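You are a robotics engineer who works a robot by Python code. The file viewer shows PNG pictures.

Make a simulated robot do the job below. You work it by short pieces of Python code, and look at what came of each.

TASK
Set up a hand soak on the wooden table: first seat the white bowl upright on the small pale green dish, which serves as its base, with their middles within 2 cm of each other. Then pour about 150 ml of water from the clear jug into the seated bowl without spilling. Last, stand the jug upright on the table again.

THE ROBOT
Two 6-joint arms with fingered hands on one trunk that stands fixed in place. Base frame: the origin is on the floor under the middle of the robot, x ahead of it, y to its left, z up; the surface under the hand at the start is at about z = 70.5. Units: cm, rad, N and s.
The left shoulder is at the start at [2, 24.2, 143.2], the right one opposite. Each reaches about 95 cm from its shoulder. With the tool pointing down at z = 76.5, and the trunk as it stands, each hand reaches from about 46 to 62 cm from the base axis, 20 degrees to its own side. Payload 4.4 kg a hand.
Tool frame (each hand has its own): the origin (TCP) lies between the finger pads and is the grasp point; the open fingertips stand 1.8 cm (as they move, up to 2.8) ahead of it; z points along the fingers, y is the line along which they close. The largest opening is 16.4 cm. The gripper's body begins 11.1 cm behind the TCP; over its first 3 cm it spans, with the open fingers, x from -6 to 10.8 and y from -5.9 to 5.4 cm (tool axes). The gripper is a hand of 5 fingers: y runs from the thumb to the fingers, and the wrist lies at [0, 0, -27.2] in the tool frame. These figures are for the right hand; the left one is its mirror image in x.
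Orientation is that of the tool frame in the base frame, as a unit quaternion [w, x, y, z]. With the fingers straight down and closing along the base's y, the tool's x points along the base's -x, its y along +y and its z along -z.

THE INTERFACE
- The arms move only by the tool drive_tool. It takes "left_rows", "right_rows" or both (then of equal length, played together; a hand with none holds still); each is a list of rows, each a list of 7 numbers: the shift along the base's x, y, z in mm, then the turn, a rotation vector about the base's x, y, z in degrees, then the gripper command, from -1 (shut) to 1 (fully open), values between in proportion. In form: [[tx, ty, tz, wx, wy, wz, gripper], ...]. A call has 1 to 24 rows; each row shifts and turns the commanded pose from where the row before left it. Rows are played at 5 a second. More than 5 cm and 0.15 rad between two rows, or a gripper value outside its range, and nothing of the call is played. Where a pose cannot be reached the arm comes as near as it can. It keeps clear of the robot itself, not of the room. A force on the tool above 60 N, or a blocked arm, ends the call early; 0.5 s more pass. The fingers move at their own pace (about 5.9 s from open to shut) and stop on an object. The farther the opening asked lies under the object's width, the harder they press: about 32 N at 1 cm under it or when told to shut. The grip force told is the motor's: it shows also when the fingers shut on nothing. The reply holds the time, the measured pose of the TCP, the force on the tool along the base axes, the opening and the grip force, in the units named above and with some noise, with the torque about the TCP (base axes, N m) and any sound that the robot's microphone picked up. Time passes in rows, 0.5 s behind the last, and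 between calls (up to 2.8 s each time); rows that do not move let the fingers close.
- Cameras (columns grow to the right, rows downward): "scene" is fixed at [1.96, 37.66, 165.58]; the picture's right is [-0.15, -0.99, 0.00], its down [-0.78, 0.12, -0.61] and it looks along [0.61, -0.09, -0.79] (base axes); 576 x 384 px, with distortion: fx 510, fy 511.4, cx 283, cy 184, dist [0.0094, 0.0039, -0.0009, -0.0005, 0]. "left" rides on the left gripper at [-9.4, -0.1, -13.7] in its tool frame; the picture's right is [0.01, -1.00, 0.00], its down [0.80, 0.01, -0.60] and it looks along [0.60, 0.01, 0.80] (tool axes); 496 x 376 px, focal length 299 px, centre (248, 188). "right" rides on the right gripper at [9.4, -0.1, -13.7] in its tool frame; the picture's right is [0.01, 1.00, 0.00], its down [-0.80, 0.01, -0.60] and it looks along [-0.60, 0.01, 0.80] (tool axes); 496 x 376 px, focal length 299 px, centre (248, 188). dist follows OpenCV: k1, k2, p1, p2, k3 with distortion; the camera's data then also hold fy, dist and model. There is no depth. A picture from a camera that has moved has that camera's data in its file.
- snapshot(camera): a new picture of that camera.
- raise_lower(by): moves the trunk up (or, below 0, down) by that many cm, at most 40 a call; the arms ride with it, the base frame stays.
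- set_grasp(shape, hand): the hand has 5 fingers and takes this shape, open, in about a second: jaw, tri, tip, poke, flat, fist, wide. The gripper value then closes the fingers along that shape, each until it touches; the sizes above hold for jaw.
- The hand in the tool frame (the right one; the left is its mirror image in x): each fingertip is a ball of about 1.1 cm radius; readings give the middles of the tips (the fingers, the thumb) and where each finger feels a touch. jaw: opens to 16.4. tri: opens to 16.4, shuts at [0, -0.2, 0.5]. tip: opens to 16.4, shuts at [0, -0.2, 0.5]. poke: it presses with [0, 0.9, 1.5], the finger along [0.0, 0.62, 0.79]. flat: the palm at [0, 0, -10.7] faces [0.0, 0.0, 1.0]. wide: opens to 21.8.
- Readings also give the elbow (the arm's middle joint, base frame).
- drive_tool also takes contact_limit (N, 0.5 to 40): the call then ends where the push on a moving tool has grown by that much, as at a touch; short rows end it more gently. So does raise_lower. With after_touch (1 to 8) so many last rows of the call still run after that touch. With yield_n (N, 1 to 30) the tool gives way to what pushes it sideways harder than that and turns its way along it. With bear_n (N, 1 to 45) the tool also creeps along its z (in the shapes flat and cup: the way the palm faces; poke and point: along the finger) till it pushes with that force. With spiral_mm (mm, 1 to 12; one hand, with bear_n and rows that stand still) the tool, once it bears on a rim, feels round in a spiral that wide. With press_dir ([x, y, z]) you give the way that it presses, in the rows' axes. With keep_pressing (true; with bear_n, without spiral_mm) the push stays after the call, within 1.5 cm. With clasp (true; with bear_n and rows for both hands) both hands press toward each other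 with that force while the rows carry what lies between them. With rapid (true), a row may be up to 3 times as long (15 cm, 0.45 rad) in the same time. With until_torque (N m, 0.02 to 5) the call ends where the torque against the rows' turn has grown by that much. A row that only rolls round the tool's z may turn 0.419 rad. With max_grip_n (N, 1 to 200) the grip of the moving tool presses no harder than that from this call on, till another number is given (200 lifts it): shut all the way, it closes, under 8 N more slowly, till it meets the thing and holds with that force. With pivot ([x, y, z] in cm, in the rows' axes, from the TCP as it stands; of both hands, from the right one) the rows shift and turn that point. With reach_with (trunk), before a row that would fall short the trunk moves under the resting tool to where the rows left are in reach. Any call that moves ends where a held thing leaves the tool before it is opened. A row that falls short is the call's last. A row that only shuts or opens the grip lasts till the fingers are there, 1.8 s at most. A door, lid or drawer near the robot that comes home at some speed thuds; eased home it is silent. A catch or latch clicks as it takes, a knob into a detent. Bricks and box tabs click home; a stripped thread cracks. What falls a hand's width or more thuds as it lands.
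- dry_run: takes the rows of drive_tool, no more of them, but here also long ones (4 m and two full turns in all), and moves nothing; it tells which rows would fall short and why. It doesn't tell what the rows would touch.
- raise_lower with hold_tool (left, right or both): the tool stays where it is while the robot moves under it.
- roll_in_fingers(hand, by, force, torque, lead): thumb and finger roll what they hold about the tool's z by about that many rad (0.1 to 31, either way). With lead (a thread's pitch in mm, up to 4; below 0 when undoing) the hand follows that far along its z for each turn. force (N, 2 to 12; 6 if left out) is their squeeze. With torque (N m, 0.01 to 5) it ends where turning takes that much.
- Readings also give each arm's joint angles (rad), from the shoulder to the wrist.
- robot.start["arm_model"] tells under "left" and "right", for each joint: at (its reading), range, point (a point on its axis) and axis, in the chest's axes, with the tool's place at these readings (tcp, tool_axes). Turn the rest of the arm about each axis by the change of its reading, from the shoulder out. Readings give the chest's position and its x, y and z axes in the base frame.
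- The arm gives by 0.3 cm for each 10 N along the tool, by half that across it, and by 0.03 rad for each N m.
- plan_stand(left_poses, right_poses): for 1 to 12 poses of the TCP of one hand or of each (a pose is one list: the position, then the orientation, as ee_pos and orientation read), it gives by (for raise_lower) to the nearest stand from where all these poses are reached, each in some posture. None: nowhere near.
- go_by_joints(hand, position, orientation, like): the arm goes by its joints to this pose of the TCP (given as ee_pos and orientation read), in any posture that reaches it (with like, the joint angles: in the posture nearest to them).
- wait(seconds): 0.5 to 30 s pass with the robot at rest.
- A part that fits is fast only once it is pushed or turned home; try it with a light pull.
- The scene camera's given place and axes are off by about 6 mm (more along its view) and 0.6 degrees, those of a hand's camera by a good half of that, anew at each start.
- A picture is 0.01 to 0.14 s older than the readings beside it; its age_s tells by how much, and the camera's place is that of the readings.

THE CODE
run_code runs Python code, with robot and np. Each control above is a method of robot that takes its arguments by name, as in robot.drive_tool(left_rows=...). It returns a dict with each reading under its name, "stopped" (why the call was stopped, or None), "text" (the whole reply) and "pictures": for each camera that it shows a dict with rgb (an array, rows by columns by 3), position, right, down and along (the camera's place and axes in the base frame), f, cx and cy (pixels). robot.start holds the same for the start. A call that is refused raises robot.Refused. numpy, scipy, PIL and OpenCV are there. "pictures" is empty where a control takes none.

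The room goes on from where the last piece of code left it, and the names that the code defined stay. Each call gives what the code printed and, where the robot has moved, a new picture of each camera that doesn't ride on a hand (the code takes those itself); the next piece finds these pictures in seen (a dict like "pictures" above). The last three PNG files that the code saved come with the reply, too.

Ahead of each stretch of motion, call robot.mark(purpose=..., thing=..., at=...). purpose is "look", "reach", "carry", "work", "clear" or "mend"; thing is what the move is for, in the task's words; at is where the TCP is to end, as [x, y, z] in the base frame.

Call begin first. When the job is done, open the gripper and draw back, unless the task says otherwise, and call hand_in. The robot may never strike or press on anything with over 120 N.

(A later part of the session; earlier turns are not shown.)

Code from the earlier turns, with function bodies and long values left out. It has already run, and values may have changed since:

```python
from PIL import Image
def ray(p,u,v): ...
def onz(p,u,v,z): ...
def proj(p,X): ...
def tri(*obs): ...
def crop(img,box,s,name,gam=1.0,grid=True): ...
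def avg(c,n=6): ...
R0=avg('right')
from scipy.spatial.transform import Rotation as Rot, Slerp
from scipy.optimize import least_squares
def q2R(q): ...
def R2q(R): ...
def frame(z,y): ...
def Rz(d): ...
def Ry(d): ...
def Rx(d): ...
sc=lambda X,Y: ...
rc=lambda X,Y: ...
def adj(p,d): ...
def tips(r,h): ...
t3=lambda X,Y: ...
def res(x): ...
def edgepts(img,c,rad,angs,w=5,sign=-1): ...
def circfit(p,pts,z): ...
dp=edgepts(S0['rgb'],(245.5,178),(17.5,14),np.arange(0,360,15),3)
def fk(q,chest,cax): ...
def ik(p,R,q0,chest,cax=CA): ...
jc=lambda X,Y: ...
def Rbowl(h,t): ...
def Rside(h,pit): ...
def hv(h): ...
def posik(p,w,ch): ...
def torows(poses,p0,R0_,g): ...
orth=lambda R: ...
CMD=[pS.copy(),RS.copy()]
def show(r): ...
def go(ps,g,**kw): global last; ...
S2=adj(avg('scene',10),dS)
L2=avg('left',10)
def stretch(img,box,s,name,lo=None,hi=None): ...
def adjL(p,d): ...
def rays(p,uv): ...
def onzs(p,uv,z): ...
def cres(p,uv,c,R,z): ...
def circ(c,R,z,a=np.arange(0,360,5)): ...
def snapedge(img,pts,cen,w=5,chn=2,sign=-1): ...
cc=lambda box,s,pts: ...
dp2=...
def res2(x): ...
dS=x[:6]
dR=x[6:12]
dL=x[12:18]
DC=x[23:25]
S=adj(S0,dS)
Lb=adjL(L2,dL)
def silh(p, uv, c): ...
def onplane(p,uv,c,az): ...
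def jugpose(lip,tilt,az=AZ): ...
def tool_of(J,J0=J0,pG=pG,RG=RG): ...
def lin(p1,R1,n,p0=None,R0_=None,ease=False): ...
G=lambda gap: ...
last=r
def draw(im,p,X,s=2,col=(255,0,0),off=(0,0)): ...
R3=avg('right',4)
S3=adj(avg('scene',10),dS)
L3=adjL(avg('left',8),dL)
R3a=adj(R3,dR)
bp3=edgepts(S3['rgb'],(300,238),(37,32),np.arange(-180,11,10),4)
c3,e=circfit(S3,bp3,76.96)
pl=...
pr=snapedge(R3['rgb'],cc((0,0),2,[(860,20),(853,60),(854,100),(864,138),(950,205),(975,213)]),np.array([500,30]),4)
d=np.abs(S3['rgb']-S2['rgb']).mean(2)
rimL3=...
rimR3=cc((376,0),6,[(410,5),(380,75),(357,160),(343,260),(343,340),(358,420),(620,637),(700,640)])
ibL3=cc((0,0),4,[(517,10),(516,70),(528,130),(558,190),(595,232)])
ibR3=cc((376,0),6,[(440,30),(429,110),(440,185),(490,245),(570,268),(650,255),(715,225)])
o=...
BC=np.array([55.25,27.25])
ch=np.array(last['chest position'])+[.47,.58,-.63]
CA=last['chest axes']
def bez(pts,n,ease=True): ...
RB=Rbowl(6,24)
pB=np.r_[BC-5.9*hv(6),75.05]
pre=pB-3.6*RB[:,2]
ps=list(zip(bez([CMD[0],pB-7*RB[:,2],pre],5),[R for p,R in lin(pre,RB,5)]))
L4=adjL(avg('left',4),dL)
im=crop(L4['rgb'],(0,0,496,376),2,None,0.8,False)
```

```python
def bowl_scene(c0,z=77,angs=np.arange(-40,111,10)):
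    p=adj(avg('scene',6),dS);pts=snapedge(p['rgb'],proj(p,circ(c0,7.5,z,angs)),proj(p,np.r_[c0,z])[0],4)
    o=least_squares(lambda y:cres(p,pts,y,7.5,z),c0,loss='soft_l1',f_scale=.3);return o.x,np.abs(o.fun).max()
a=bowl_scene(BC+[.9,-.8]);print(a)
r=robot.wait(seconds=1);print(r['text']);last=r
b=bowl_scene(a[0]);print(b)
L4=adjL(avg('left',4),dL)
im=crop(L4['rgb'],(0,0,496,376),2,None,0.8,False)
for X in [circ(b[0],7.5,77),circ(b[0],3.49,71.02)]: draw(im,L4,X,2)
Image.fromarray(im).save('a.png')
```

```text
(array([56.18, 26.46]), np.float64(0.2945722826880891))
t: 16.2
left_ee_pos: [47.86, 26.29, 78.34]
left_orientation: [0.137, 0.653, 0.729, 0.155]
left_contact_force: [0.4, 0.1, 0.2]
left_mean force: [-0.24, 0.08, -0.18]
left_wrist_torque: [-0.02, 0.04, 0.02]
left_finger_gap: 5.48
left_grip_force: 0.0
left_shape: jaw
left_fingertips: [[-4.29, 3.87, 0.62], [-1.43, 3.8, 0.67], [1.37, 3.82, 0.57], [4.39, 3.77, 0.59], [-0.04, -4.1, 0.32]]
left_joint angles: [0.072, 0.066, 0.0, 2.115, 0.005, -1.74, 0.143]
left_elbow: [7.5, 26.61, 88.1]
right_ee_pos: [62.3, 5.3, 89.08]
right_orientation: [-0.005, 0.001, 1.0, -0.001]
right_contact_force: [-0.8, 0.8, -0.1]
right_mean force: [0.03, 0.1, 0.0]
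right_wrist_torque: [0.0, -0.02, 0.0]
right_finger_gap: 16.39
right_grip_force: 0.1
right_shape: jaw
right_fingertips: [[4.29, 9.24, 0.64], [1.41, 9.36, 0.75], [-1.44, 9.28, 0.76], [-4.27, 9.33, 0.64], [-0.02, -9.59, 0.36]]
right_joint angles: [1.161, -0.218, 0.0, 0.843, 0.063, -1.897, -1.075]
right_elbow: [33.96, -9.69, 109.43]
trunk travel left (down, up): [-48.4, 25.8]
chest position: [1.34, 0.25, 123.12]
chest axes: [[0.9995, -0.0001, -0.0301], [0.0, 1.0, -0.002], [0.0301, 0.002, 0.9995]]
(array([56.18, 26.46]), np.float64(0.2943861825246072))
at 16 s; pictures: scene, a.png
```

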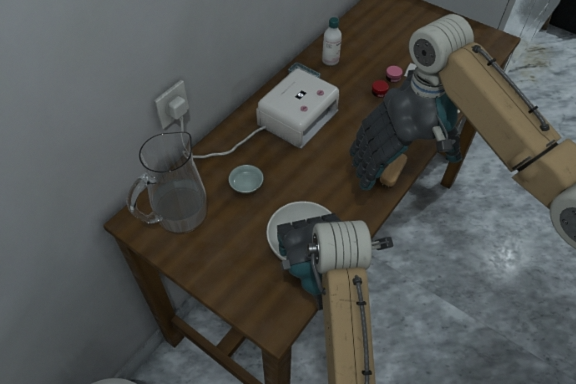

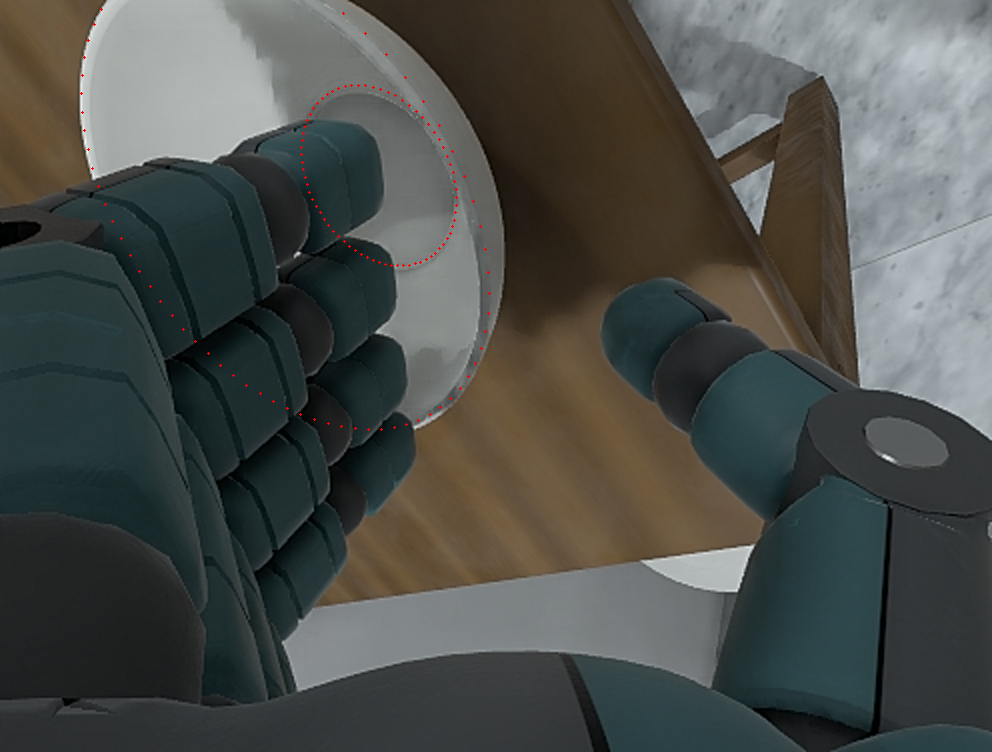

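```python
BC=np.array([56.33,26.55])
pB=np.r_[BC-5.9*hv(6),75.05]+[0.05,.15,0]
robot.mark(purpose='reach',thing='white bowl',at=pB.tolist())
ps=[(p,RB) for p in bez([CMD[0],pB-3*RB[:,2],pB],5)]+[(pB,RB)]*2
r=go(ps,[G(5.5),G(5.5),G(5.2),G(4.8),G(4.4),-1,-1]);print(r['left_fingertips'])
print(bowl_scene(BC))
L5=adjL(avg('left',6),dL);r5=r
im=crop(L5['rgb'],(0,0,496,376),2,None,0.8,False)
for X in [circ(BC,7.5,77),circ(BC,3.49,71.02)]: draw(im,L5,X,2)
Image.fromarray(im).save('a.png')
R5=adj(avg('right',6),dR);im=crop(R5['rgb'],(346,0,496,130),6,None,0.8,False)
for X in [circ(BC,7.5,77.1),circ(BC,3.49,71.1)]: draw(im,R5,X,6,off=(346,0))
Image.fromarray(im).save('b.png')
```

```text
stopped None t 20.4
  ee_pos [50.55, 25.89, 74.97]
  orientation [0.141, 0.652, 0.728, 0.158]
  contact_force [1.9, 0.1, 1.7]
  wrist_torque [0.03, -0.39, -0.03]
  finger_gap 2.03
  grip_force 31.9
  joint angles [0.091, 0.049, 0.0, 1.977, -0.014, -1.611, 0.14]
  elbow [8.19, 26.01, 87.72]
  chest [1.35, 0.23, 123.12] right [62.29, 5.3, 89.07]
  left_mean force [1.39, -0.51, 1.87]
  left_touch [[-4.95, 1.43, 0.61], None, None, [4.9, 1.51, 0.69], [-0.1, -1.3, -0.44]]
  right_mean force [0.02, -0.05, -0.15]
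  err [ 0.04 -0.19 -0.08] [ 0.09 -0.45  0.31]
[[-4.31, 2.0, 0.7], [-1.4, 1.93, 0.6], [1.43, 1.96, 0.56], [4.3, 2.01, 0.61], [0.02, -2.21, 0.21]]
(array([56.11, 26.52]), np.float64(0.20852110876514304))
at 20 s; pictures: scene, a.png, b.png
```

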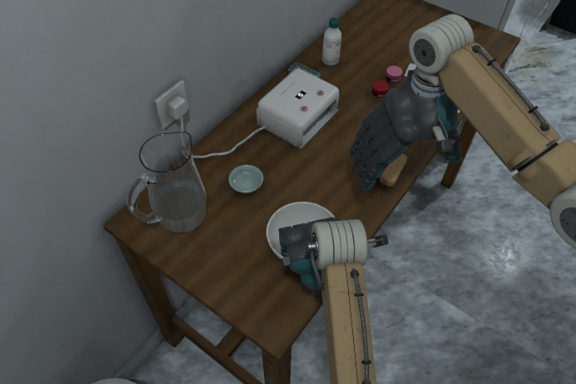

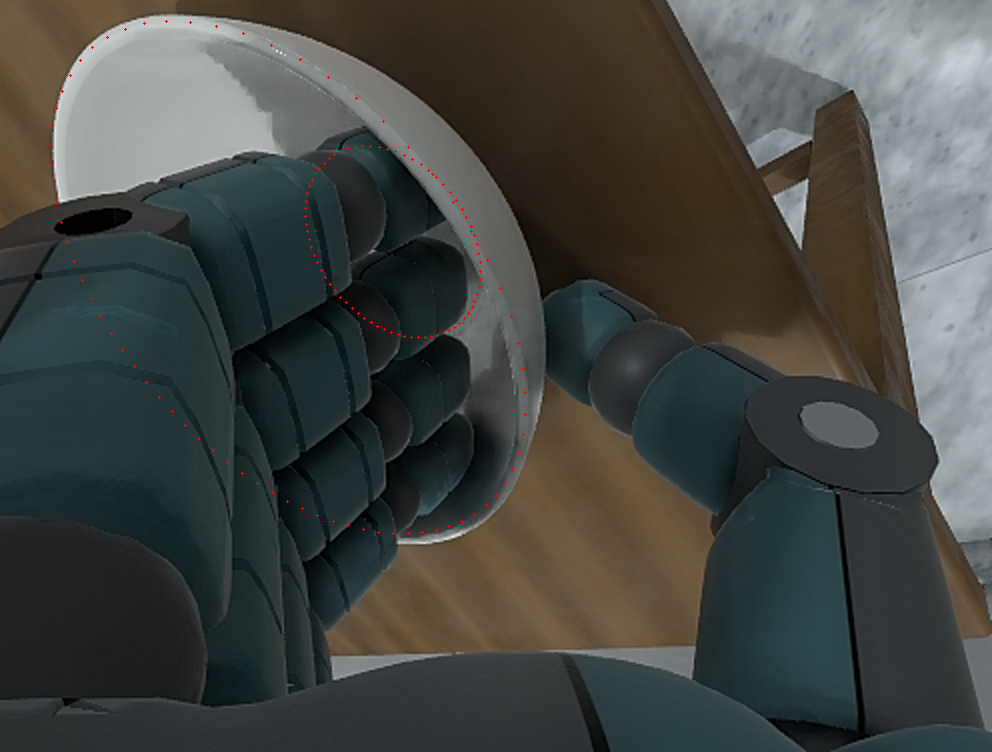

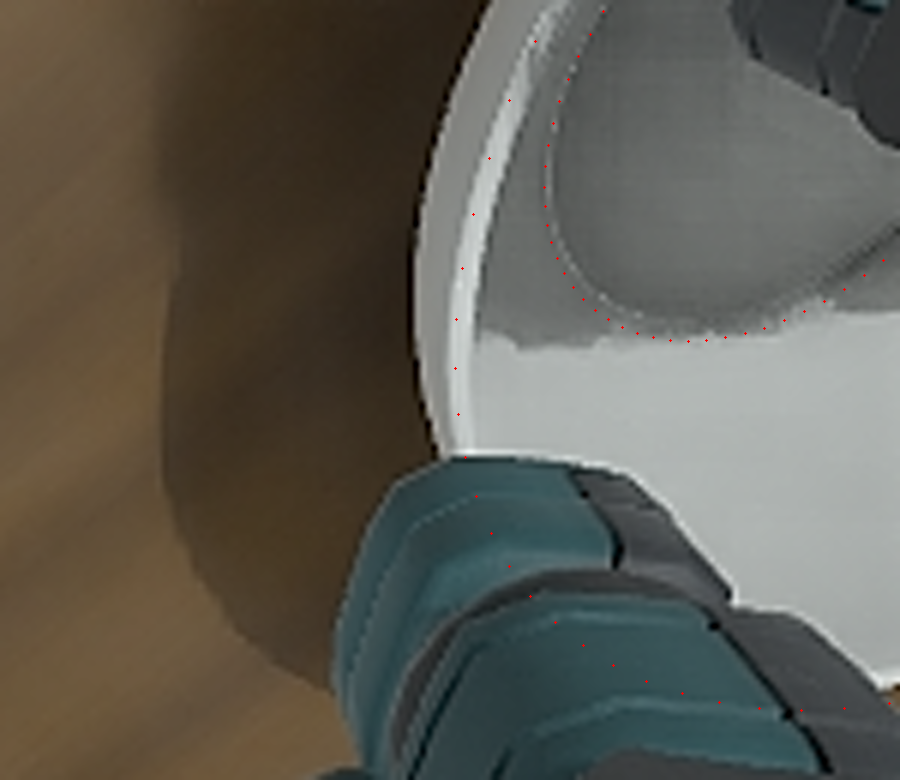

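```python
RP=Rbowl(10,24);pP=np.r_[DC-5.75*hv(10),77.6]
robot.mark(purpose='carry',thing='white bowl',at=pP.tolist())
mid=np.array([59.5,33.2,81.])
ps=list(zip(bez([CMD[0],CMD[0]+[0,0,1.5],CMD[0]+[0,.5,7],[54,31.5,81.5],mid],10,False),[R for p,R in lin(mid,RP,10)]))
r=go(ps,-1);print(r['left_fingertips'])
L6=adjL(avg('left',6),dL);r6=r;S6=adj(avg('scene',8),dS)
def pose(r): return np.array(r['left_ee_pos']),q2R(r['left_orientation'])
def move(X,a,b): return (X-a[0])@a[1]@b[1].T+b[0]
im=crop(L6['rgb'],(0,0,496,376),2,None,0.8,False)
for X in [move(circ(BC,7.5,77),pose(r5),pose(r6)),circ(DC,4.05,73.05)]: draw(im,L6,X,2)
Image.fromarray(im).save('a.png')
im=crop(S6['rgb'],(190,140,330,260),6,None,0.8,False)
for X in [move(circ([56.11,26.52],7.5,77),pose(r5),pose(r6)),circ(DC,4.05,73.05)]: draw(im,S6,X,6,off=(190,140))
Image.fromarray(im).save('b.png')
```

```text
stopped None t 22.9
  ee_pos [59.3, 33.21, 80.82]
  orientation [0.133, 0.63, 0.749, 0.157]
  contact_force [0.3, 0.7, -3.4]
  wrist_torque [-0.01, 0.14, 0.02]
  finger_gap 2.06
  grip_force 32.1
  joint angles [0.367, 0.356, 0.0, 1.763, 0.255, -1.677, 0.318]
  elbow [18.42, 35.41, 93.26]
  chest [1.62, 0.33, 123.0] right [62.37, 5.17, 89.03]
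  left_touch [[-4.76, 1.39, 0.62], None, None, [4.91, 1.54, 0.53], [-0.04, -0.98, 0.09]]
  err [-0.2   0.01 -0.18] [-0.12  0.24 -0.15]
[[-4.31, 2.0, 0.7], [-1.4, 1.93, 0.6], [1.43, 1.96, 0.56], [4.3, 2.01, 0.61], [-0.03, -2.06, 0.11]]
at 23 s; pictures: scene, a.png, b.png
```

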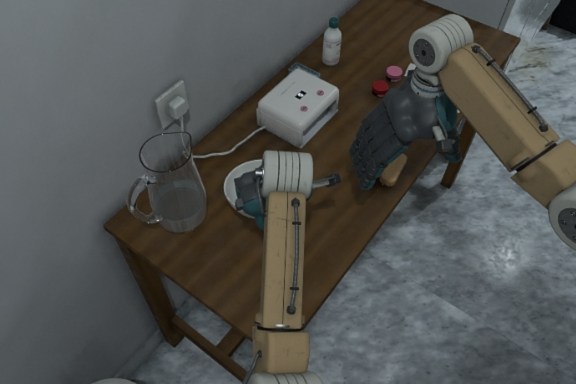

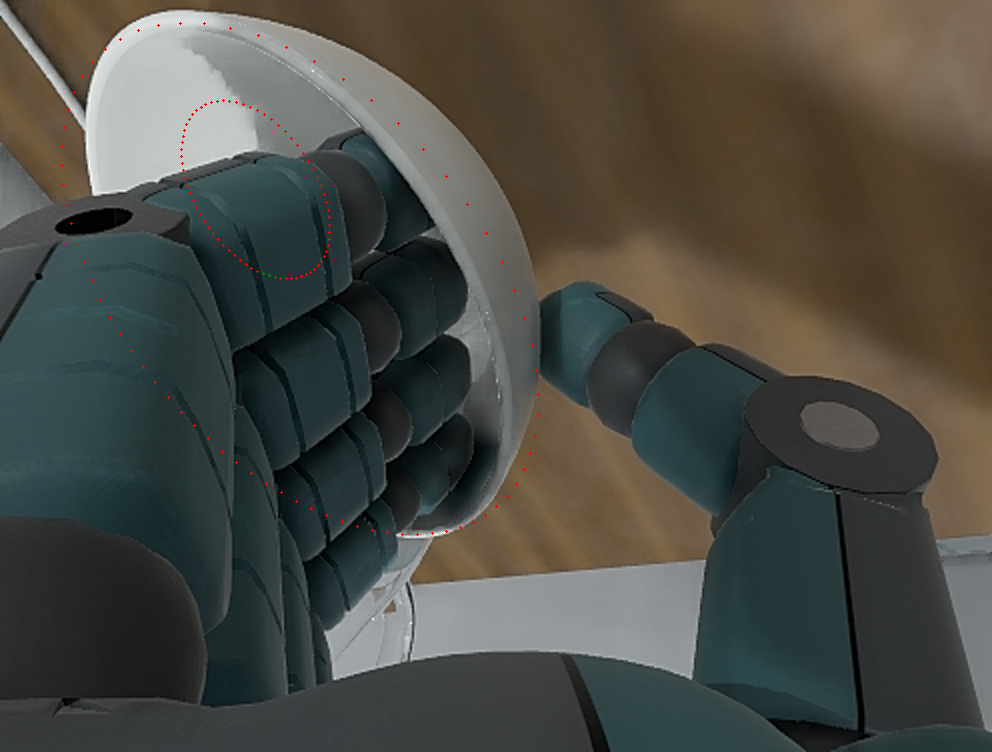

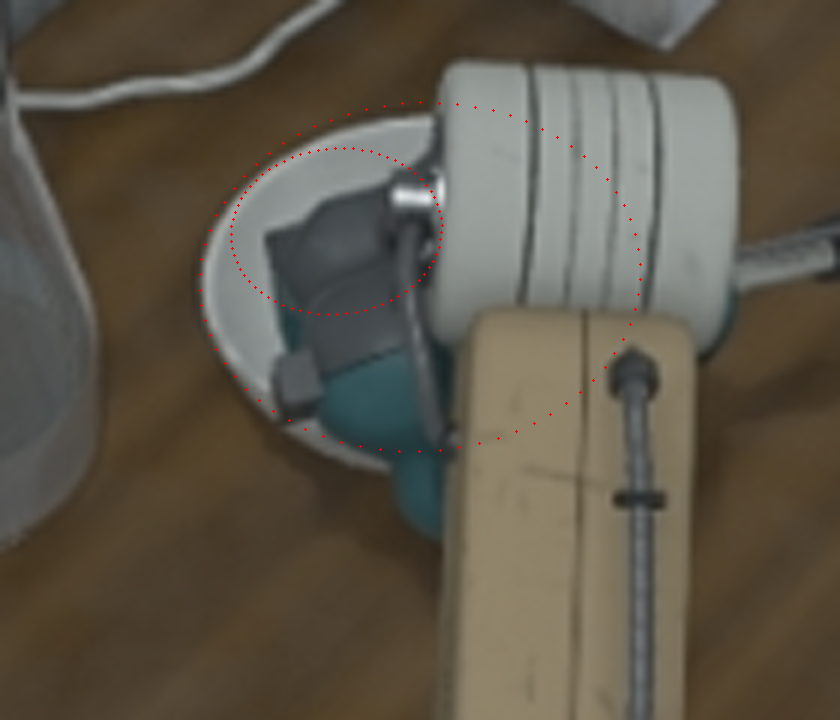

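```python
stretch(L6['rgb'],(20,0,290,290),4,'a.png');stretch(L5['rgb'],(20,0,290,290),4,'b.png');
```

```text
at 23 s; pictures: a.png, b.png
```

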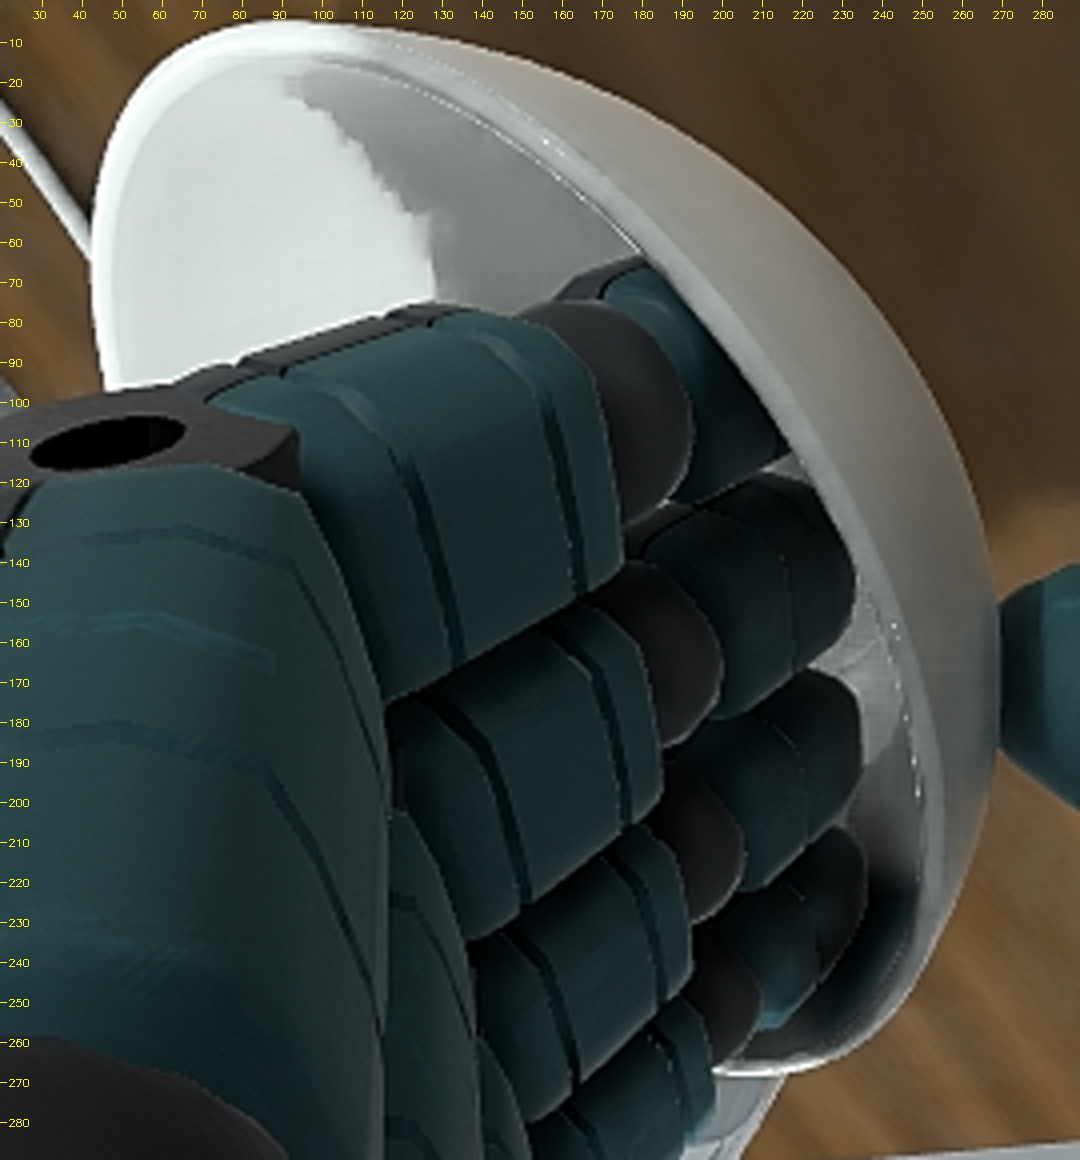

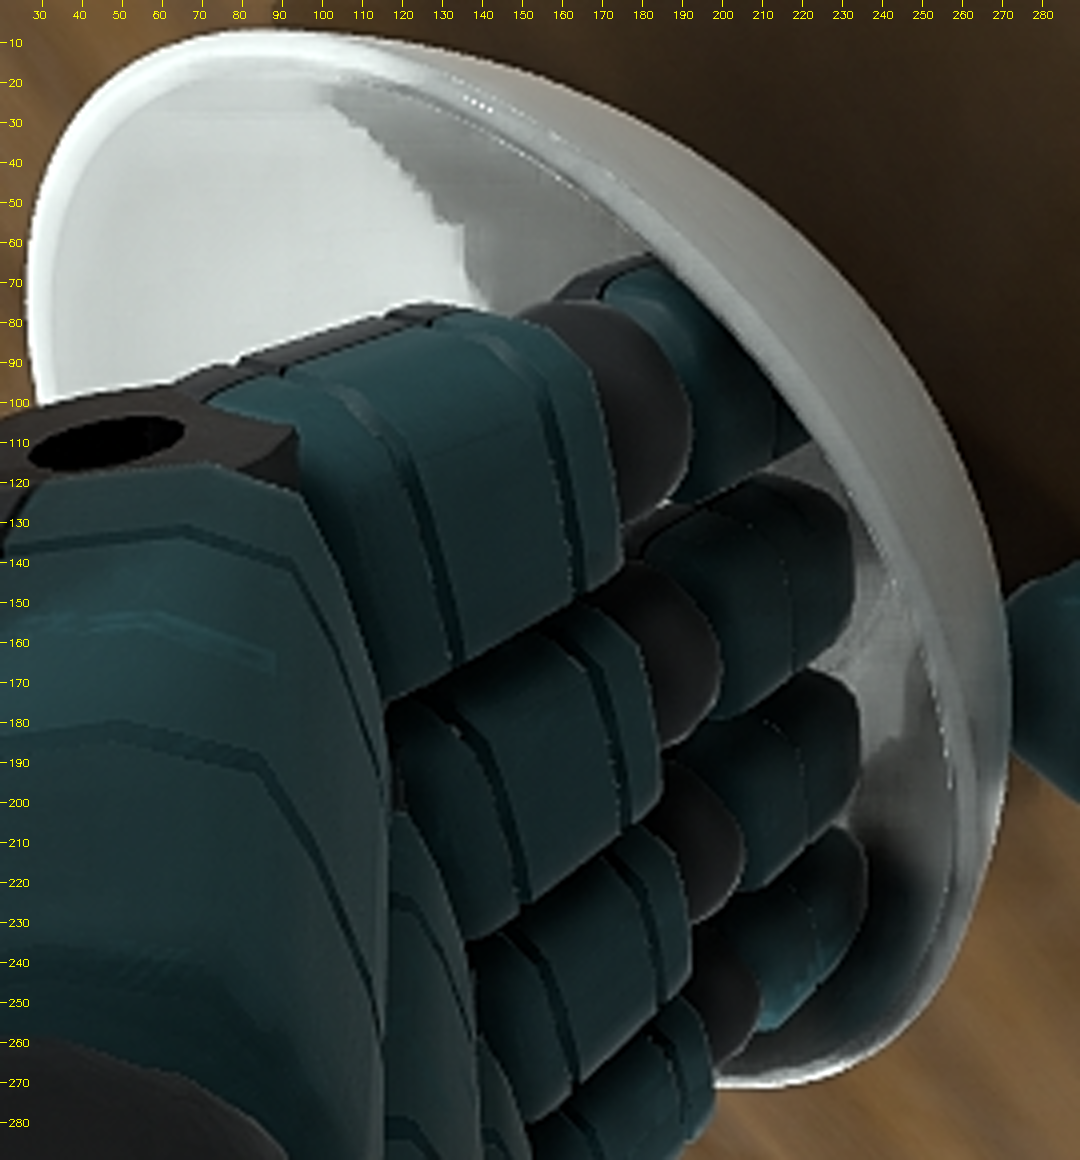

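```python
def rimfit(obs,c0,Rm=7.33,rm=.19):
    a=np.radians(np.arange(0,360,.25));ring=np.stack([Rm*np.cos(a),Rm*np.sin(a),0*a],1)
    D=[(p['position'],(lambda d:d/np.linalg.norm(d,axis=1)[:,None])(rays(p,uv)),sg) for p,uv,sg in obs]
    def f(y):
        R=Rot.from_rotvec([y[3],y[4],0]).as_matrix();X=ring@R.T+y[:3];n=R[:,2];out=[]
        for o,d,sg in D:
            V=X-o;dist=np.sqrt(np.maximum((V**2).sum(1)[None]-(d@V.T)**2,0)).min(1)
            hit=o+d*(((y[:3]-o)@n)/(d@n))[:,None];s=np.sign(np.linalg.norm(hit-y[:3],axis=1)-Rm)
            out+=list(s*dist-sg*rm)
        return np.array(out)
    o=least_squares(f,np.r_[c0,0,0],diff_step=None,x_scale=[1,1,1,.1,.1]);return o.x[:3],Rot.from_rotvec([o.x[3],o.x[4],0]).as_matrix()[:,2],np.degrees(o.x[3:]),o.fun.std()
def rimobs(Lp,outer,inner):
    return [(Lp,snapedge(Lp['rgb'],cc((20,0),4,outer),np.array([140,130]),2),1),(Lp,cc((20,0),4,inner),-1)]
out5=[(36,390),(27,300),(35,210),(65,130),(120,70),(190,38),(270,29),(735,1089),(790,1088),(850,1068)]
in5=[(400,88),(470,122),(540,166),(600,212),(665,258),(720,314),(775,380),(810,432),(865,530),(917,650),(947,760),(952,880)]
out6=[(104,375),(91,290),(92,210),(112,125),(160,62),(225,28),(295,19),(735,1077),(800,1072),(850,1052)]
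in6=[(370,66),(440,94),(510,136),(580,193),(648,260),(700,322),(750,388),(790,445),(850,550),(893,670),(915,780),(918,900)]
f5=rimfit(rimobs(L5,out5,in5),np.r_[BC,77]);print(f5)
c6=move(f5[0],pose(r5),pose(r6));f6=rimfit(rimobs(L6,out6,in6),c6);print(f6,c6)
s6=snapedge(S6['rgb'],cc((190,140),6,[(420,114),(360,122),(300,147),(250,185),(215,235),(201,295),(213,360),(250,415),(330,461),(370,468)]),np.array([260,189]),2)
print(rimfit(rimobs(L6,out6,in6)+[(S6,s6,1)],c6))
def sceneoff(p,uv,c,n):
    d=rays(p,uv);o=p['position'];X=o+d*(((c-o)@n)/(d@n))[:,None]
    o=least_squares(lambda y:np.linalg.norm(X-c-np.r_[y,-(y@n[:2])/n[2]],axis=1)-7.5,[0,0]);return o.x,o.fun.std()
print(sceneoff(S6,s6,f6[0],f6[1]), 'ref',onz(S,*proj(S,[56.11,26.52,77])[0],f5[0][2])-f5[0])
```

```text
(array([56.02, 26.36, 77.2 ]), array([0.03, 0.  , 1.  ]), array([-0.25,  1.94]), np.float64(0.022884371935205854))
(array([65.28, 34.06, 82.59]), array([0.14, 0.02, 0.99]), array([-1.27,  8.1 ]), np.float64(0.020493474187955673)) [64.76 34.03 82.98]
(array([64.99, 34.19, 82.47]), array([0.1 , 0.07, 0.99]), array([-4.05,  5.83]), np.float64(0.2389048278286515))
(array([-0.69,  0.44]), np.float64(0.48970696211890236)) ref [-0.03  0.18  0.  ]
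at 23 s; pictures: none, as the robot has not moved
```

```python
print(rimfit(rimobs(L6,out6,in6)+[(S6,s6[:7],1)],c6));print(sceneoff(S6,s6[:7],f6[0],f6[1]))
for Rm in [7.25,7.4,7.5]: print(Rm,rimfit(rimobs(L5,out5,in5),np.r_[BC,77],Rm))
dl3=snapedge(L3['rgb'],cc((0,0),4,[(30,183),(60,197),(90,224),(120,262),(148,303),(168,345),(20,365),(42,395)]),np.array([18,77]),2)
for z in [72.7,73.05,73.4]:
    print(z,[least_squares(lambda y:cres(p,uv,y,4.05,z),DC).x for p,uv in[(S,dp),(Lb,dp2),(L3,dl3)]],np.linalg.norm(onz(adj(R0,dR),396.5,122,z)[:2]-DC)-4.05)
print(least_squares(lambda y:np.concatenate([cres(p,uv,y[:2],y[2],y[3]) for p,uv in[(S,dp),(Lb,dp2),(L3,dl3)]]),[*DC,4.05,73]).x)
print(least_squares(lambda y:np.concatenate([cres(p,uv,y[:2],y[2],y[3]) for p,uv in[(S,dp),(L3,dl3)]]),[*DC,4.05,73]).x)
print(circfit(S,edgepts(S3['rgb'],(245.5,178),(17.5,14),np.arange(0,360,15),3),73.05))
```

```text
(array([65.24, 34.07, 82.56]), array([0.14, 0.03, 0.99]), array([-1.79,  8.22]), np.float64(0.03777183743524844))
(array([-0.09,  0.09]), np.float64(0.04287179300548797))
7.25 (array([55.92, 26.25, 77.3 ]), array([0.03, 0.  , 1.  ]), array([-0.24,  1.94]), np.float64(0.022952167587297543))
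7.4 (array([56.12, 26.46, 77.11]), array([0.03, 0.  , 1.  ]), array([-0.27,  1.95]), np.float64(0.022821443003597307))
7.5 (array([56.25, 26.59, 76.98]), array([0.03, 0.  , 1.  ]), array([-0.27,  1.96]), np.float64(0.022744483570094388))
72.7 [array([74.84, 36.72]), array([74.94, 36.83]), array([75.07, 36.98])] 0.1367024142104345
73.05 [array([74.57, 36.73]), array([74.61, 36.67]), array([74.49, 36.77])] 0.27886608974486116
73.4 [array([74.3 , 36.73]), array([74.28, 36.52]), array([73.91, 36.57])] 0.42983167856128013
[74.61 36.72  4.04 73.02]
[74.58 36.74  4.03 73.02]
(array([74.57, 36.73,  4.02]), np.float64(0.03255402149675755))
at 23 s; pictures: none, as the robot has not moved
```

```python
DC=np.array([74.58,36.73])
cb=np.array([65.22,34.12,82.57]);Dr=Rot.from_rotvec(np.radians([1.4,-7.7,0])).as_matrix()
RP=Dr@CMD[1];offs=Dr@(CMD[0]-cb)
pP=np.r_[DC,79.7]+offs;print(pP,RP[:,2])
above=pP+[0,0,1.1]
print(ik(above,RP,last['left_joint angles'],ch,CA)[:2])
robot.mark(purpose='carry',thing='white bowl',at=pP.tolist())
Rs=[R for p,R in lin(above,RP,5)]+[RP]*3
ps=list(zip(bez([CMD[0],CMD[0]+[4,1.3,0],above+[-.3,0,1.6],above],8),Rs))
r=go(ps,-1)
L7=adjL(avg('left',6),dL);r7=r;S7=adj(avg('scene',8),dS)
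f7=rimfit(rimobs(L7,out6,in6),np.r_[DC,81]);print(f7)
print(rimobs(L7,out6,in6)[0][1]-rimobs(L6,out6,in6)[0][1])
im=crop(L7['rgb'],(0,0,496,376),2,None,0.8,False)
for X in [circ(DC,7.5,f7[0][2]),circ(DC,4.05,73.05)]: draw(im,L7,X,2)
Image.fromarray(im).save('a.png')
im=crop(S7['rgb'],(180,100,320,220),6,None,0.8,False)
for X in [circ(DC,7.5,f7[0][2]),circ(DC,4.05,73.05)]: draw(im,S7,X,6,off=(180,100))
Image.fromarray(im).save('b.png')
```

```text
[69.12 35.86 77.36] [ 0.52  0.09 -0.85]
(array([ 0.5 ,  0.36,  0.  ,  1.4 ,  0.23, -1.33,  0.26]), np.float64(2.19681239515932e-14))
stopped None t 24.9
  ee_pos [69.04, 35.72, 78.28]
  orientation [0.174, 0.617, 0.738, 0.211]
  contact_force [0.0, -0.7, -3.9]
  wrist_torque [-0.02, 0.23, 0.01]
  finger_gap 1.96
  grip_force 32.4
  joint angles [0.485, 0.354, 0.0, 1.428, 0.213, -1.332, 0.269]
  elbow [22.37, 34.53, 94.9]
  chest [1.65, 0.32, 123.0] right [62.36, 5.16, 89.04]
  left_touch [[-4.78, 1.22, 0.71], None, None, [4.87, 1.35, 0.62], [-0.03, -1.17, 0.08]]
  err [-0.08 -0.14 -0.18] [0.14 0.11 0.26]
(array([74.56, 36.64, 80.88]), array([-0.  , -0.01,  1.  ]), array([ 0.32, -0.06]), np.float64(0.02300846907986897))
[[-1.77 -0.69]
 [-0.86 -0.51]
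 [-0.55 -0.44]
 [-0.27 -0.29]
 [ 0.    0.  ]
 [ 0.09  0.18]
 [ 0.    0.  ]
 [ 0.04  0.09]
 [ 0.05  0.09]
 [ 0.23  0.33]]
at 25 s; pictures: scene, a.png, b.png
```

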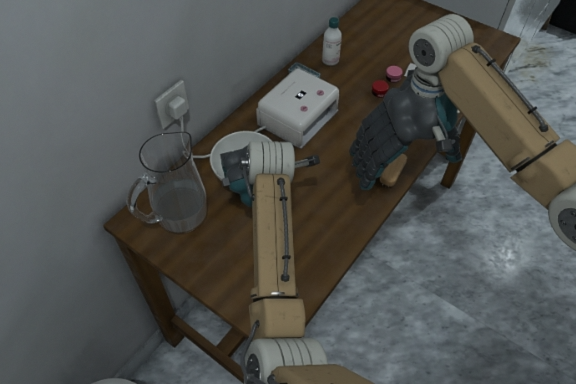

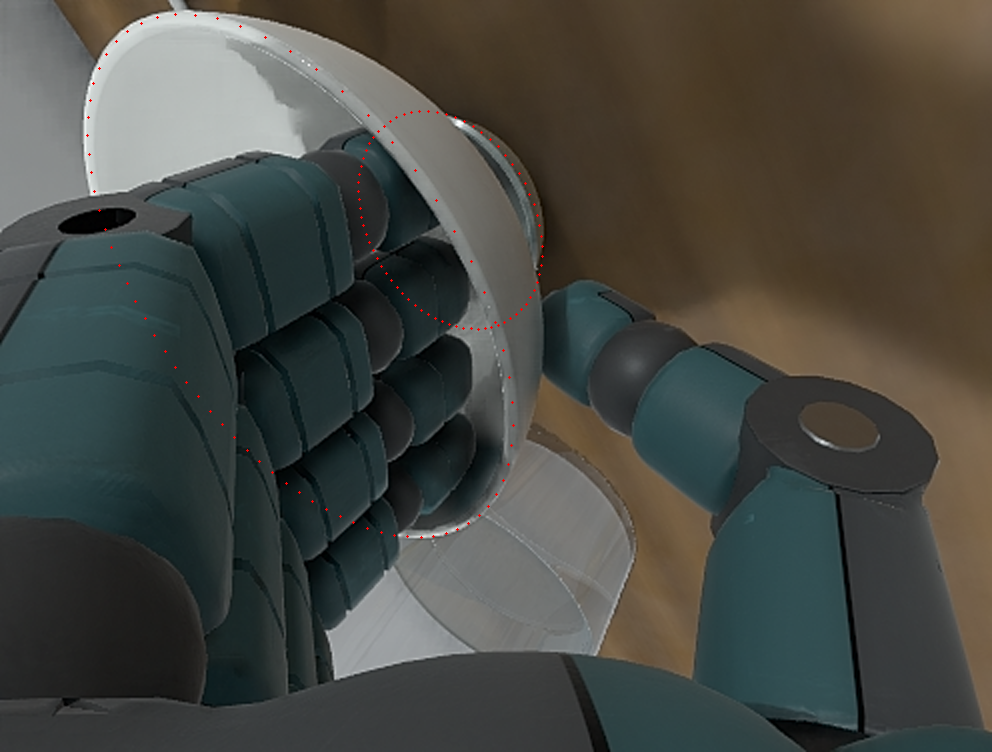

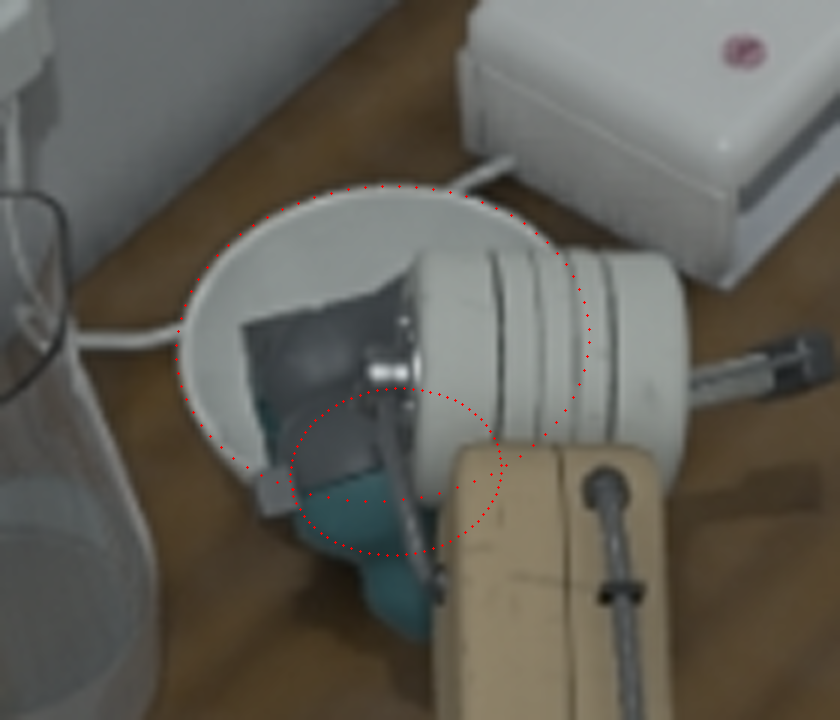

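```python
p0=CMD[0].copy()
zs=np.cumsum([.3,.25,.2]+[.15]*9)
ps=[(p0+np.array([.12,.12,0])*min(1,(i+1)/2)-[0,0,z],RP) for i,z in enumerate(zs)]
r=go(ps,-1,contact_limit=3)
L8=adjL(avg('left',6),dL);r8=r
f8=rimfit(rimobs(L8,out6,in6),np.r_[DC,80]);print(f8)
im=crop(L8['rgb'],(0,0,496,376),2,None,0.8,False)
for X in [circ(DC,7.5,f8[0][2]),circ(DC,4.05,73.05)]: draw(im,L8,X,2)
Image.fromarray(im).save('a.png')
```

```text
stopped stopped in row 11 (left hand): the force on the tool changed by as much as was asked; the commanded pose now lies on the row's line, as far along as the tool got t 27.7
  ee_pos [69.18, 35.88, 76.75]
  orientation [0.175, 0.617, 0.738, 0.212]
  contact_force [-0.5, 0.1, -2.0]
  wrist_torque [-0.05, 0.07, 0.0]
  finger_gap 1.85
  grip_force 31.8
  joint angles [0.48, 0.346, 0.0, 1.384, 0.206, -1.283, 0.262]
  elbow [21.92, 34.68, 94.58]
  chest [1.61, 0.31, 123.0] right [62.36, 5.15, 89.04]
  left_touch [[-4.81, 1.32, 0.6], None, None, [4.9, 1.31, 0.53], [-0.02, -1.17, 0.1]]
  err [-0.06 -0.1   0.39] [ 0.16 -0.04  0.26]
(array([74.53, 36.64, 79.27]), array([-0., -0.,  1.]), array([ 0.24, -0.06]), np.float64(0.03248990258554179))
at 28 s; pictures: scene, a.png
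```

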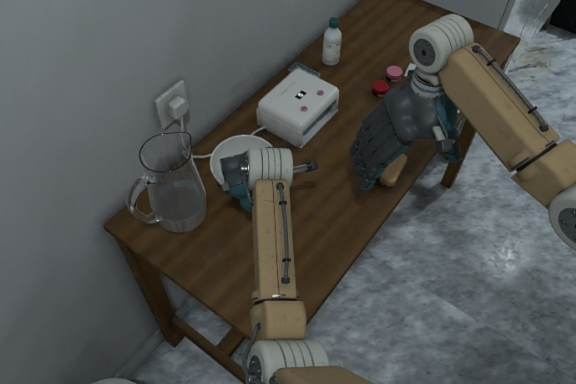

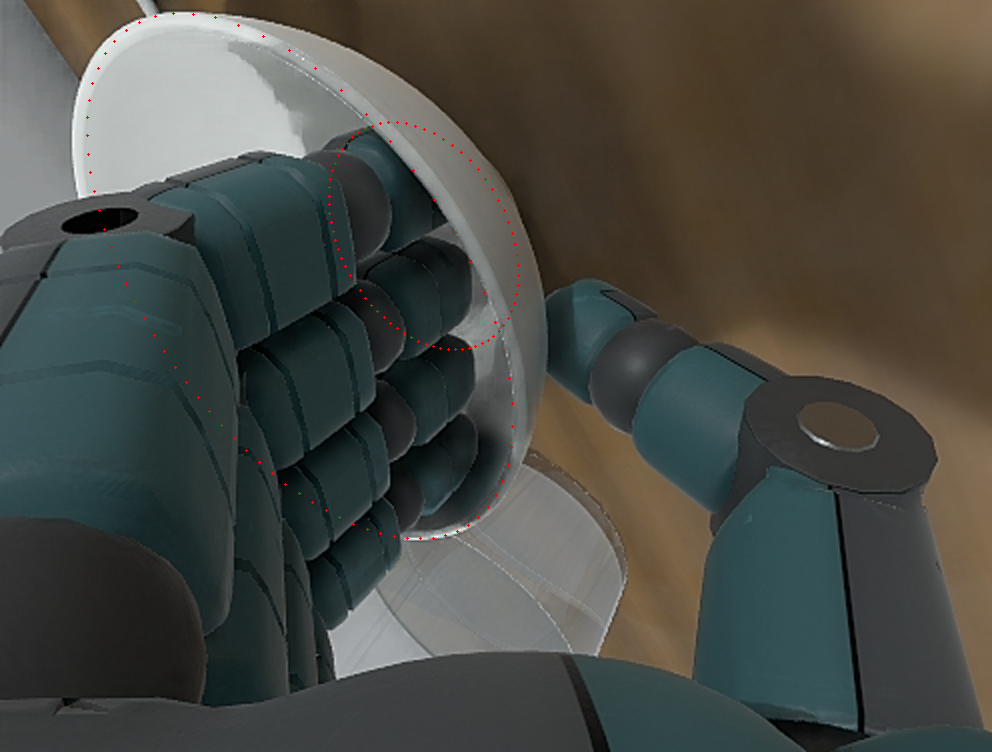

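```python
stretch(L8['rgb'],(20,0,290,290),4,'a.png');stretch(L7['rgb'],(20,0,290,290),4,'b.png');
S8=adj(avg('scene',8),dS)
im=crop(S8['rgb'],(180,100,320,220),6,None,0.8,False)
for X in [circ(DC,7.5,79.5),circ(DC,4.05,73.05)]: draw(im,S8,X,6,off=(180,100))
Image.fromarray(im).save('c.png')
```

```text
at 28 s; pictures: a.png, b.png, c.png
```

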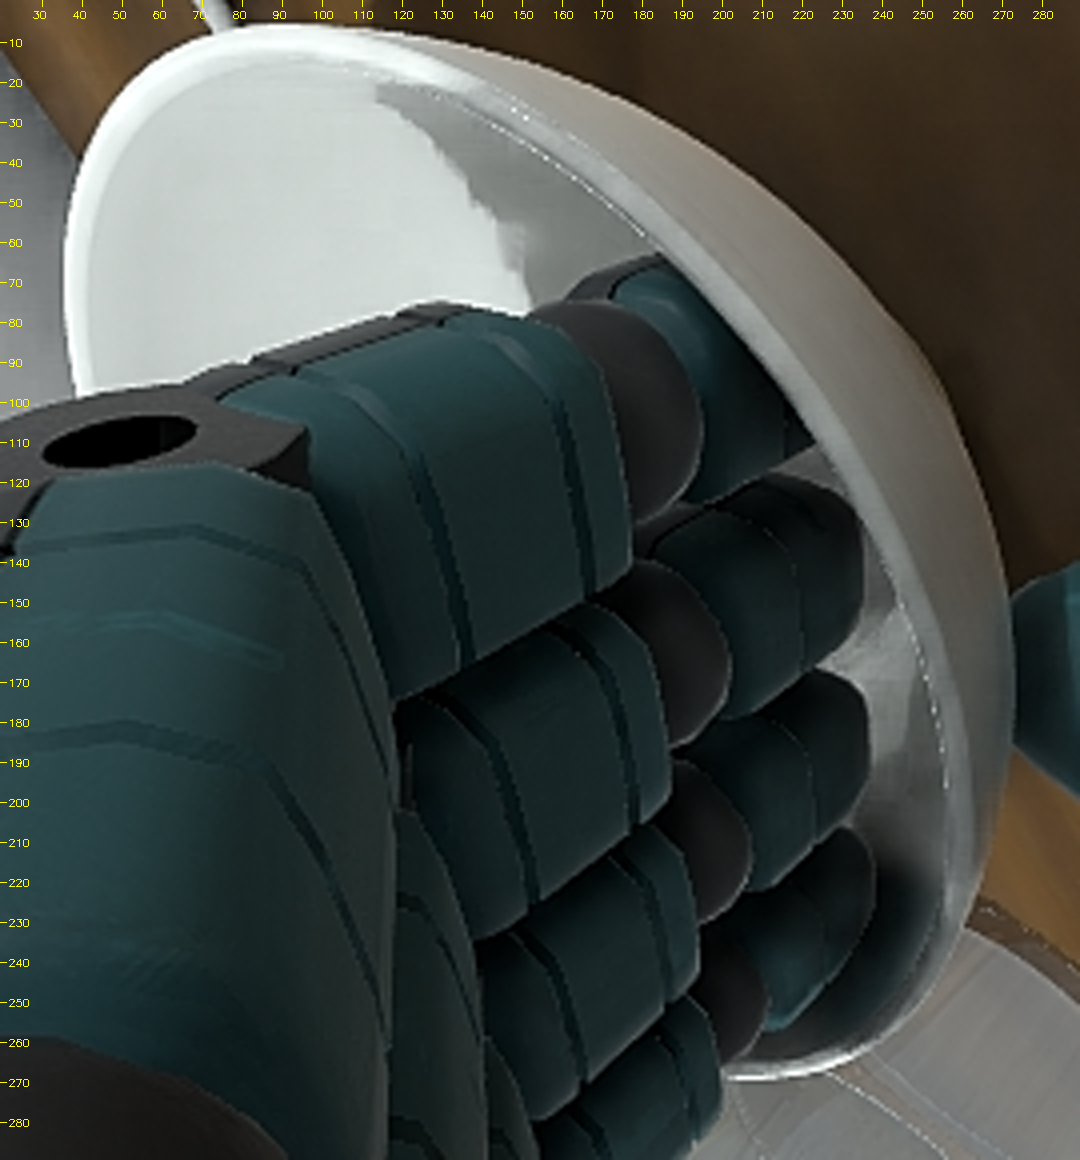

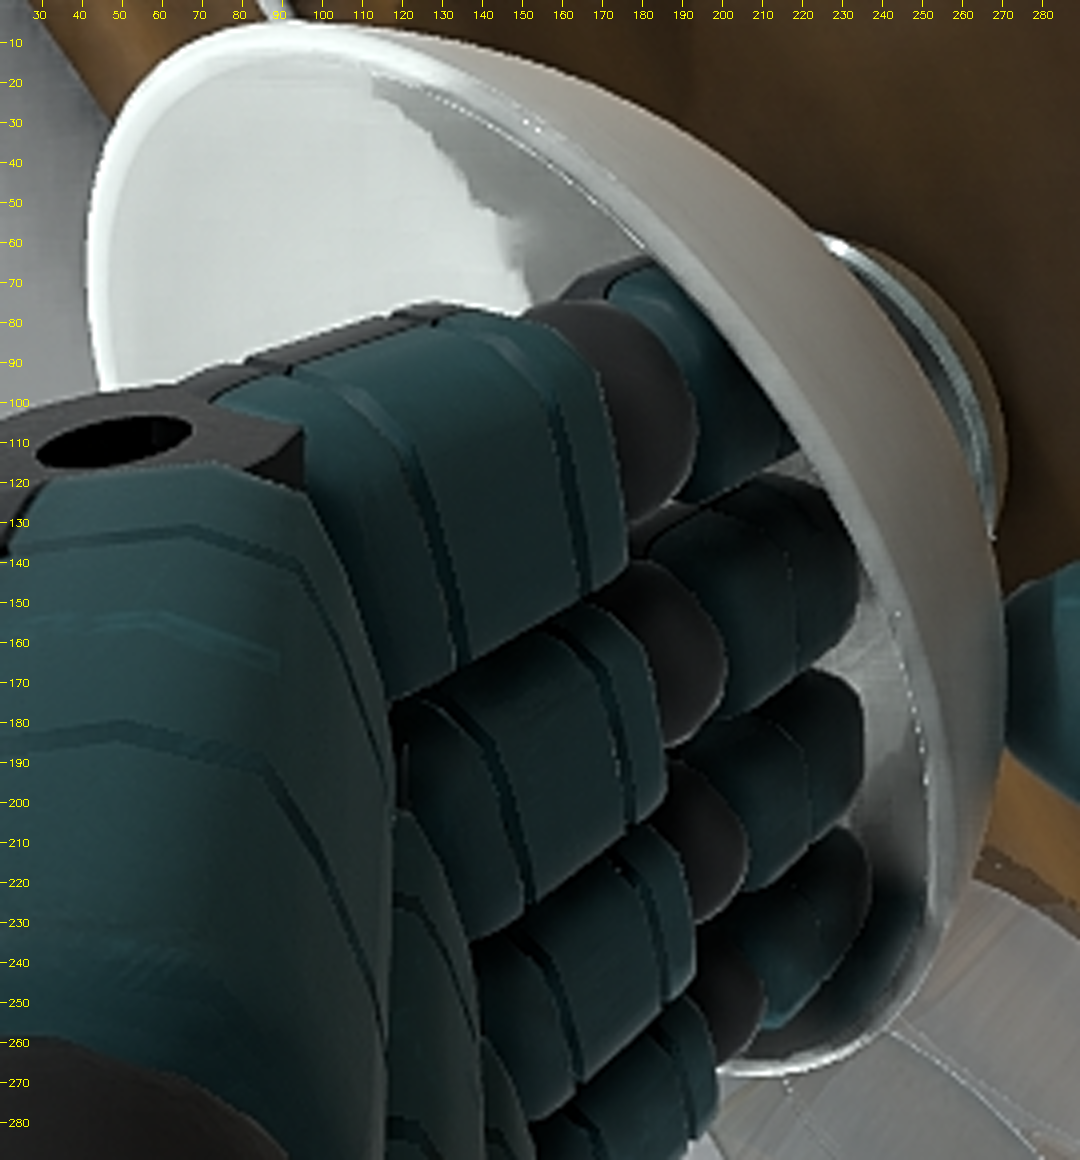

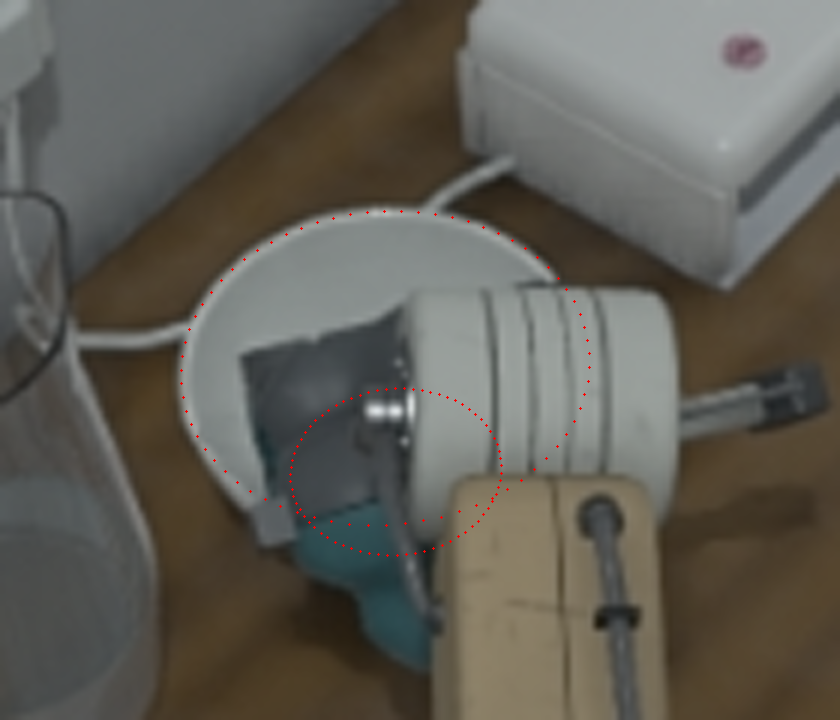

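```python
out8=[(76,385),(63,290),(67,210),(92,130),(140,68),(205,33),(290,22),(740,1080),(800,1077),(850,1060)]
in8=[(420,90),(490,125),(550,162),(600,198),(663,254),(720,318),(775,385),(815,442),(866,525),(905,612),(935,710),(946,790),(945,900)]
f8=rimfit(rimobs(L8,out8,in8),np.r_[DC,80]);print(f8,'bottom',f8[0]-6.7*f8[1])
out7=[(99,375),(87,290),(89,210),(110,125),(160,62),(225,28),(295,19),(735,1077),(800,1072),(850,1053)]
in7=[(420,88),(490,123),(550,166),(600,206),(655,262),(710,326),(760,392),(797,448),(857,552),(898,660),(921,745),(926,900)]
f7=rimfit(rimobs(L7,out7,in7),np.r_[DC,80]);print(f7,'bottom',f7[0]-6.7*f7[1])
s8=snapedge(S8['rgb'],cc((180,100),6,[(545,266),(490,226),(380,208),(320,218),(260,248),(210,292),(180,375),(192,440),(225,490)]),np.array([244,161]),2)
print(sceneoff(S8,s8,f8[0],f8[1]))
dl7=cc((20,0),4,[(832,245),(880,282),(920,335),(955,400),(980,465)])
for z in [72.7,72.9,73.1]: print(z,np.linalg.norm(onzs(L7,dl7,z)[:,:2]-DC,axis=1), onzs(L7,dl7,z)[:,:2]-DC)
```

```text
(array([74.34, 36.64, 79.34]), array([-0.06, -0.01,  1.  ]), array([ 0.3 , -3.18]), np.float64(0.01434597604294946)) bottom [74.71 36.68 72.65]
(array([74.48, 36.63, 80.86]), array([-0.01,  0.  ,  1.  ]), array([-0.04, -0.46]), np.float64(0.015621844653158017)) bottom [74.54 36.63 74.16]
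(array([0.17, 0.2 ]), np.float64(0.07523144130017247))
72.7 [3.76 3.57 3.35 3.27 3.41] [[ 0.17 -3.75]
 [-0.82 -3.47]
 [-1.7  -2.88]
 [-2.54 -2.06]
 [-3.22 -1.13]]
72.9 [3.84 3.68 3.48 3.41 3.54] [[ 0.04 -3.84]
 [-0.94 -3.56]
 [-1.81 -2.98]
 [-2.63 -2.16]
 [-3.31 -1.25]]
73.1 [3.93 3.8  3.62 3.55 3.66] [[-0.09 -3.93]
 [-1.05 -3.65]
 [-1.91 -3.08]
 [-2.73 -2.27]
 [-3.4  -1.36]]
at 28 s; pictures: none, as the robot has not moved
```

```python
CMD[:]=[CMD[0]+[.06,.1,.1],RP]
p=CMD[0]+[-.2,0,0]
r=go([(CMD[0]+[-.1,0,0],RP)]+[(p,RP)]*4,-1)
L9=adjL(avg('left',6),dL);r9=r
stretch(L9['rgb'],(20,0,290,290),4,'a.png');
print(snapedge(L9['rgb'],cc((20,0),4,out8),np.array([140,130]),7)-rimobs(L8,out8,in8)[0][1][[0,1,2,3,4,5,7,8,9]])
```

```text
stopped None t 28.7
  ee_pos [68.93, 35.84, 76.71]
  orientation [0.175, 0.617, 0.737, 0.212]
  contact_force [-1.1, -0.2, -1.4]
  wrist_torque [-0.05, 0.11, -0.03]
  finger_gap 1.84
  grip_force 32.1
  joint angles [0.475, 0.346, 0.0, 1.393, 0.206, -1.286, 0.262]
  elbow [21.67, 34.4, 94.68]
  chest [1.61, 0.3, 123.01] right [62.34, 5.16, 89.03]
  left_mean force [-0.01, -0.36, -2.23]
  left_touch [[-4.78, 1.3, 0.67], None, None, [4.89, 1.29, 0.54], [-0.05, -1.18, 0.06]]
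  right_mean force [0.01, -0.24, 0.09]
  err [-0.11 -0.14 -0.14] [ 0.18 -0.06  0.19]
[[-0.09 -0.03]
 [ 0.    0.  ]
 [ 0.32  0.24]
 [ 0.07  0.07]
 [ 0.    0.  ]
 [-0.1  -0.17]
 [-0.   -0.  ]
 [-0.    0.  ]
 [ 0.06  0.08]]
at 29 s; pictures: scene, a.png
```

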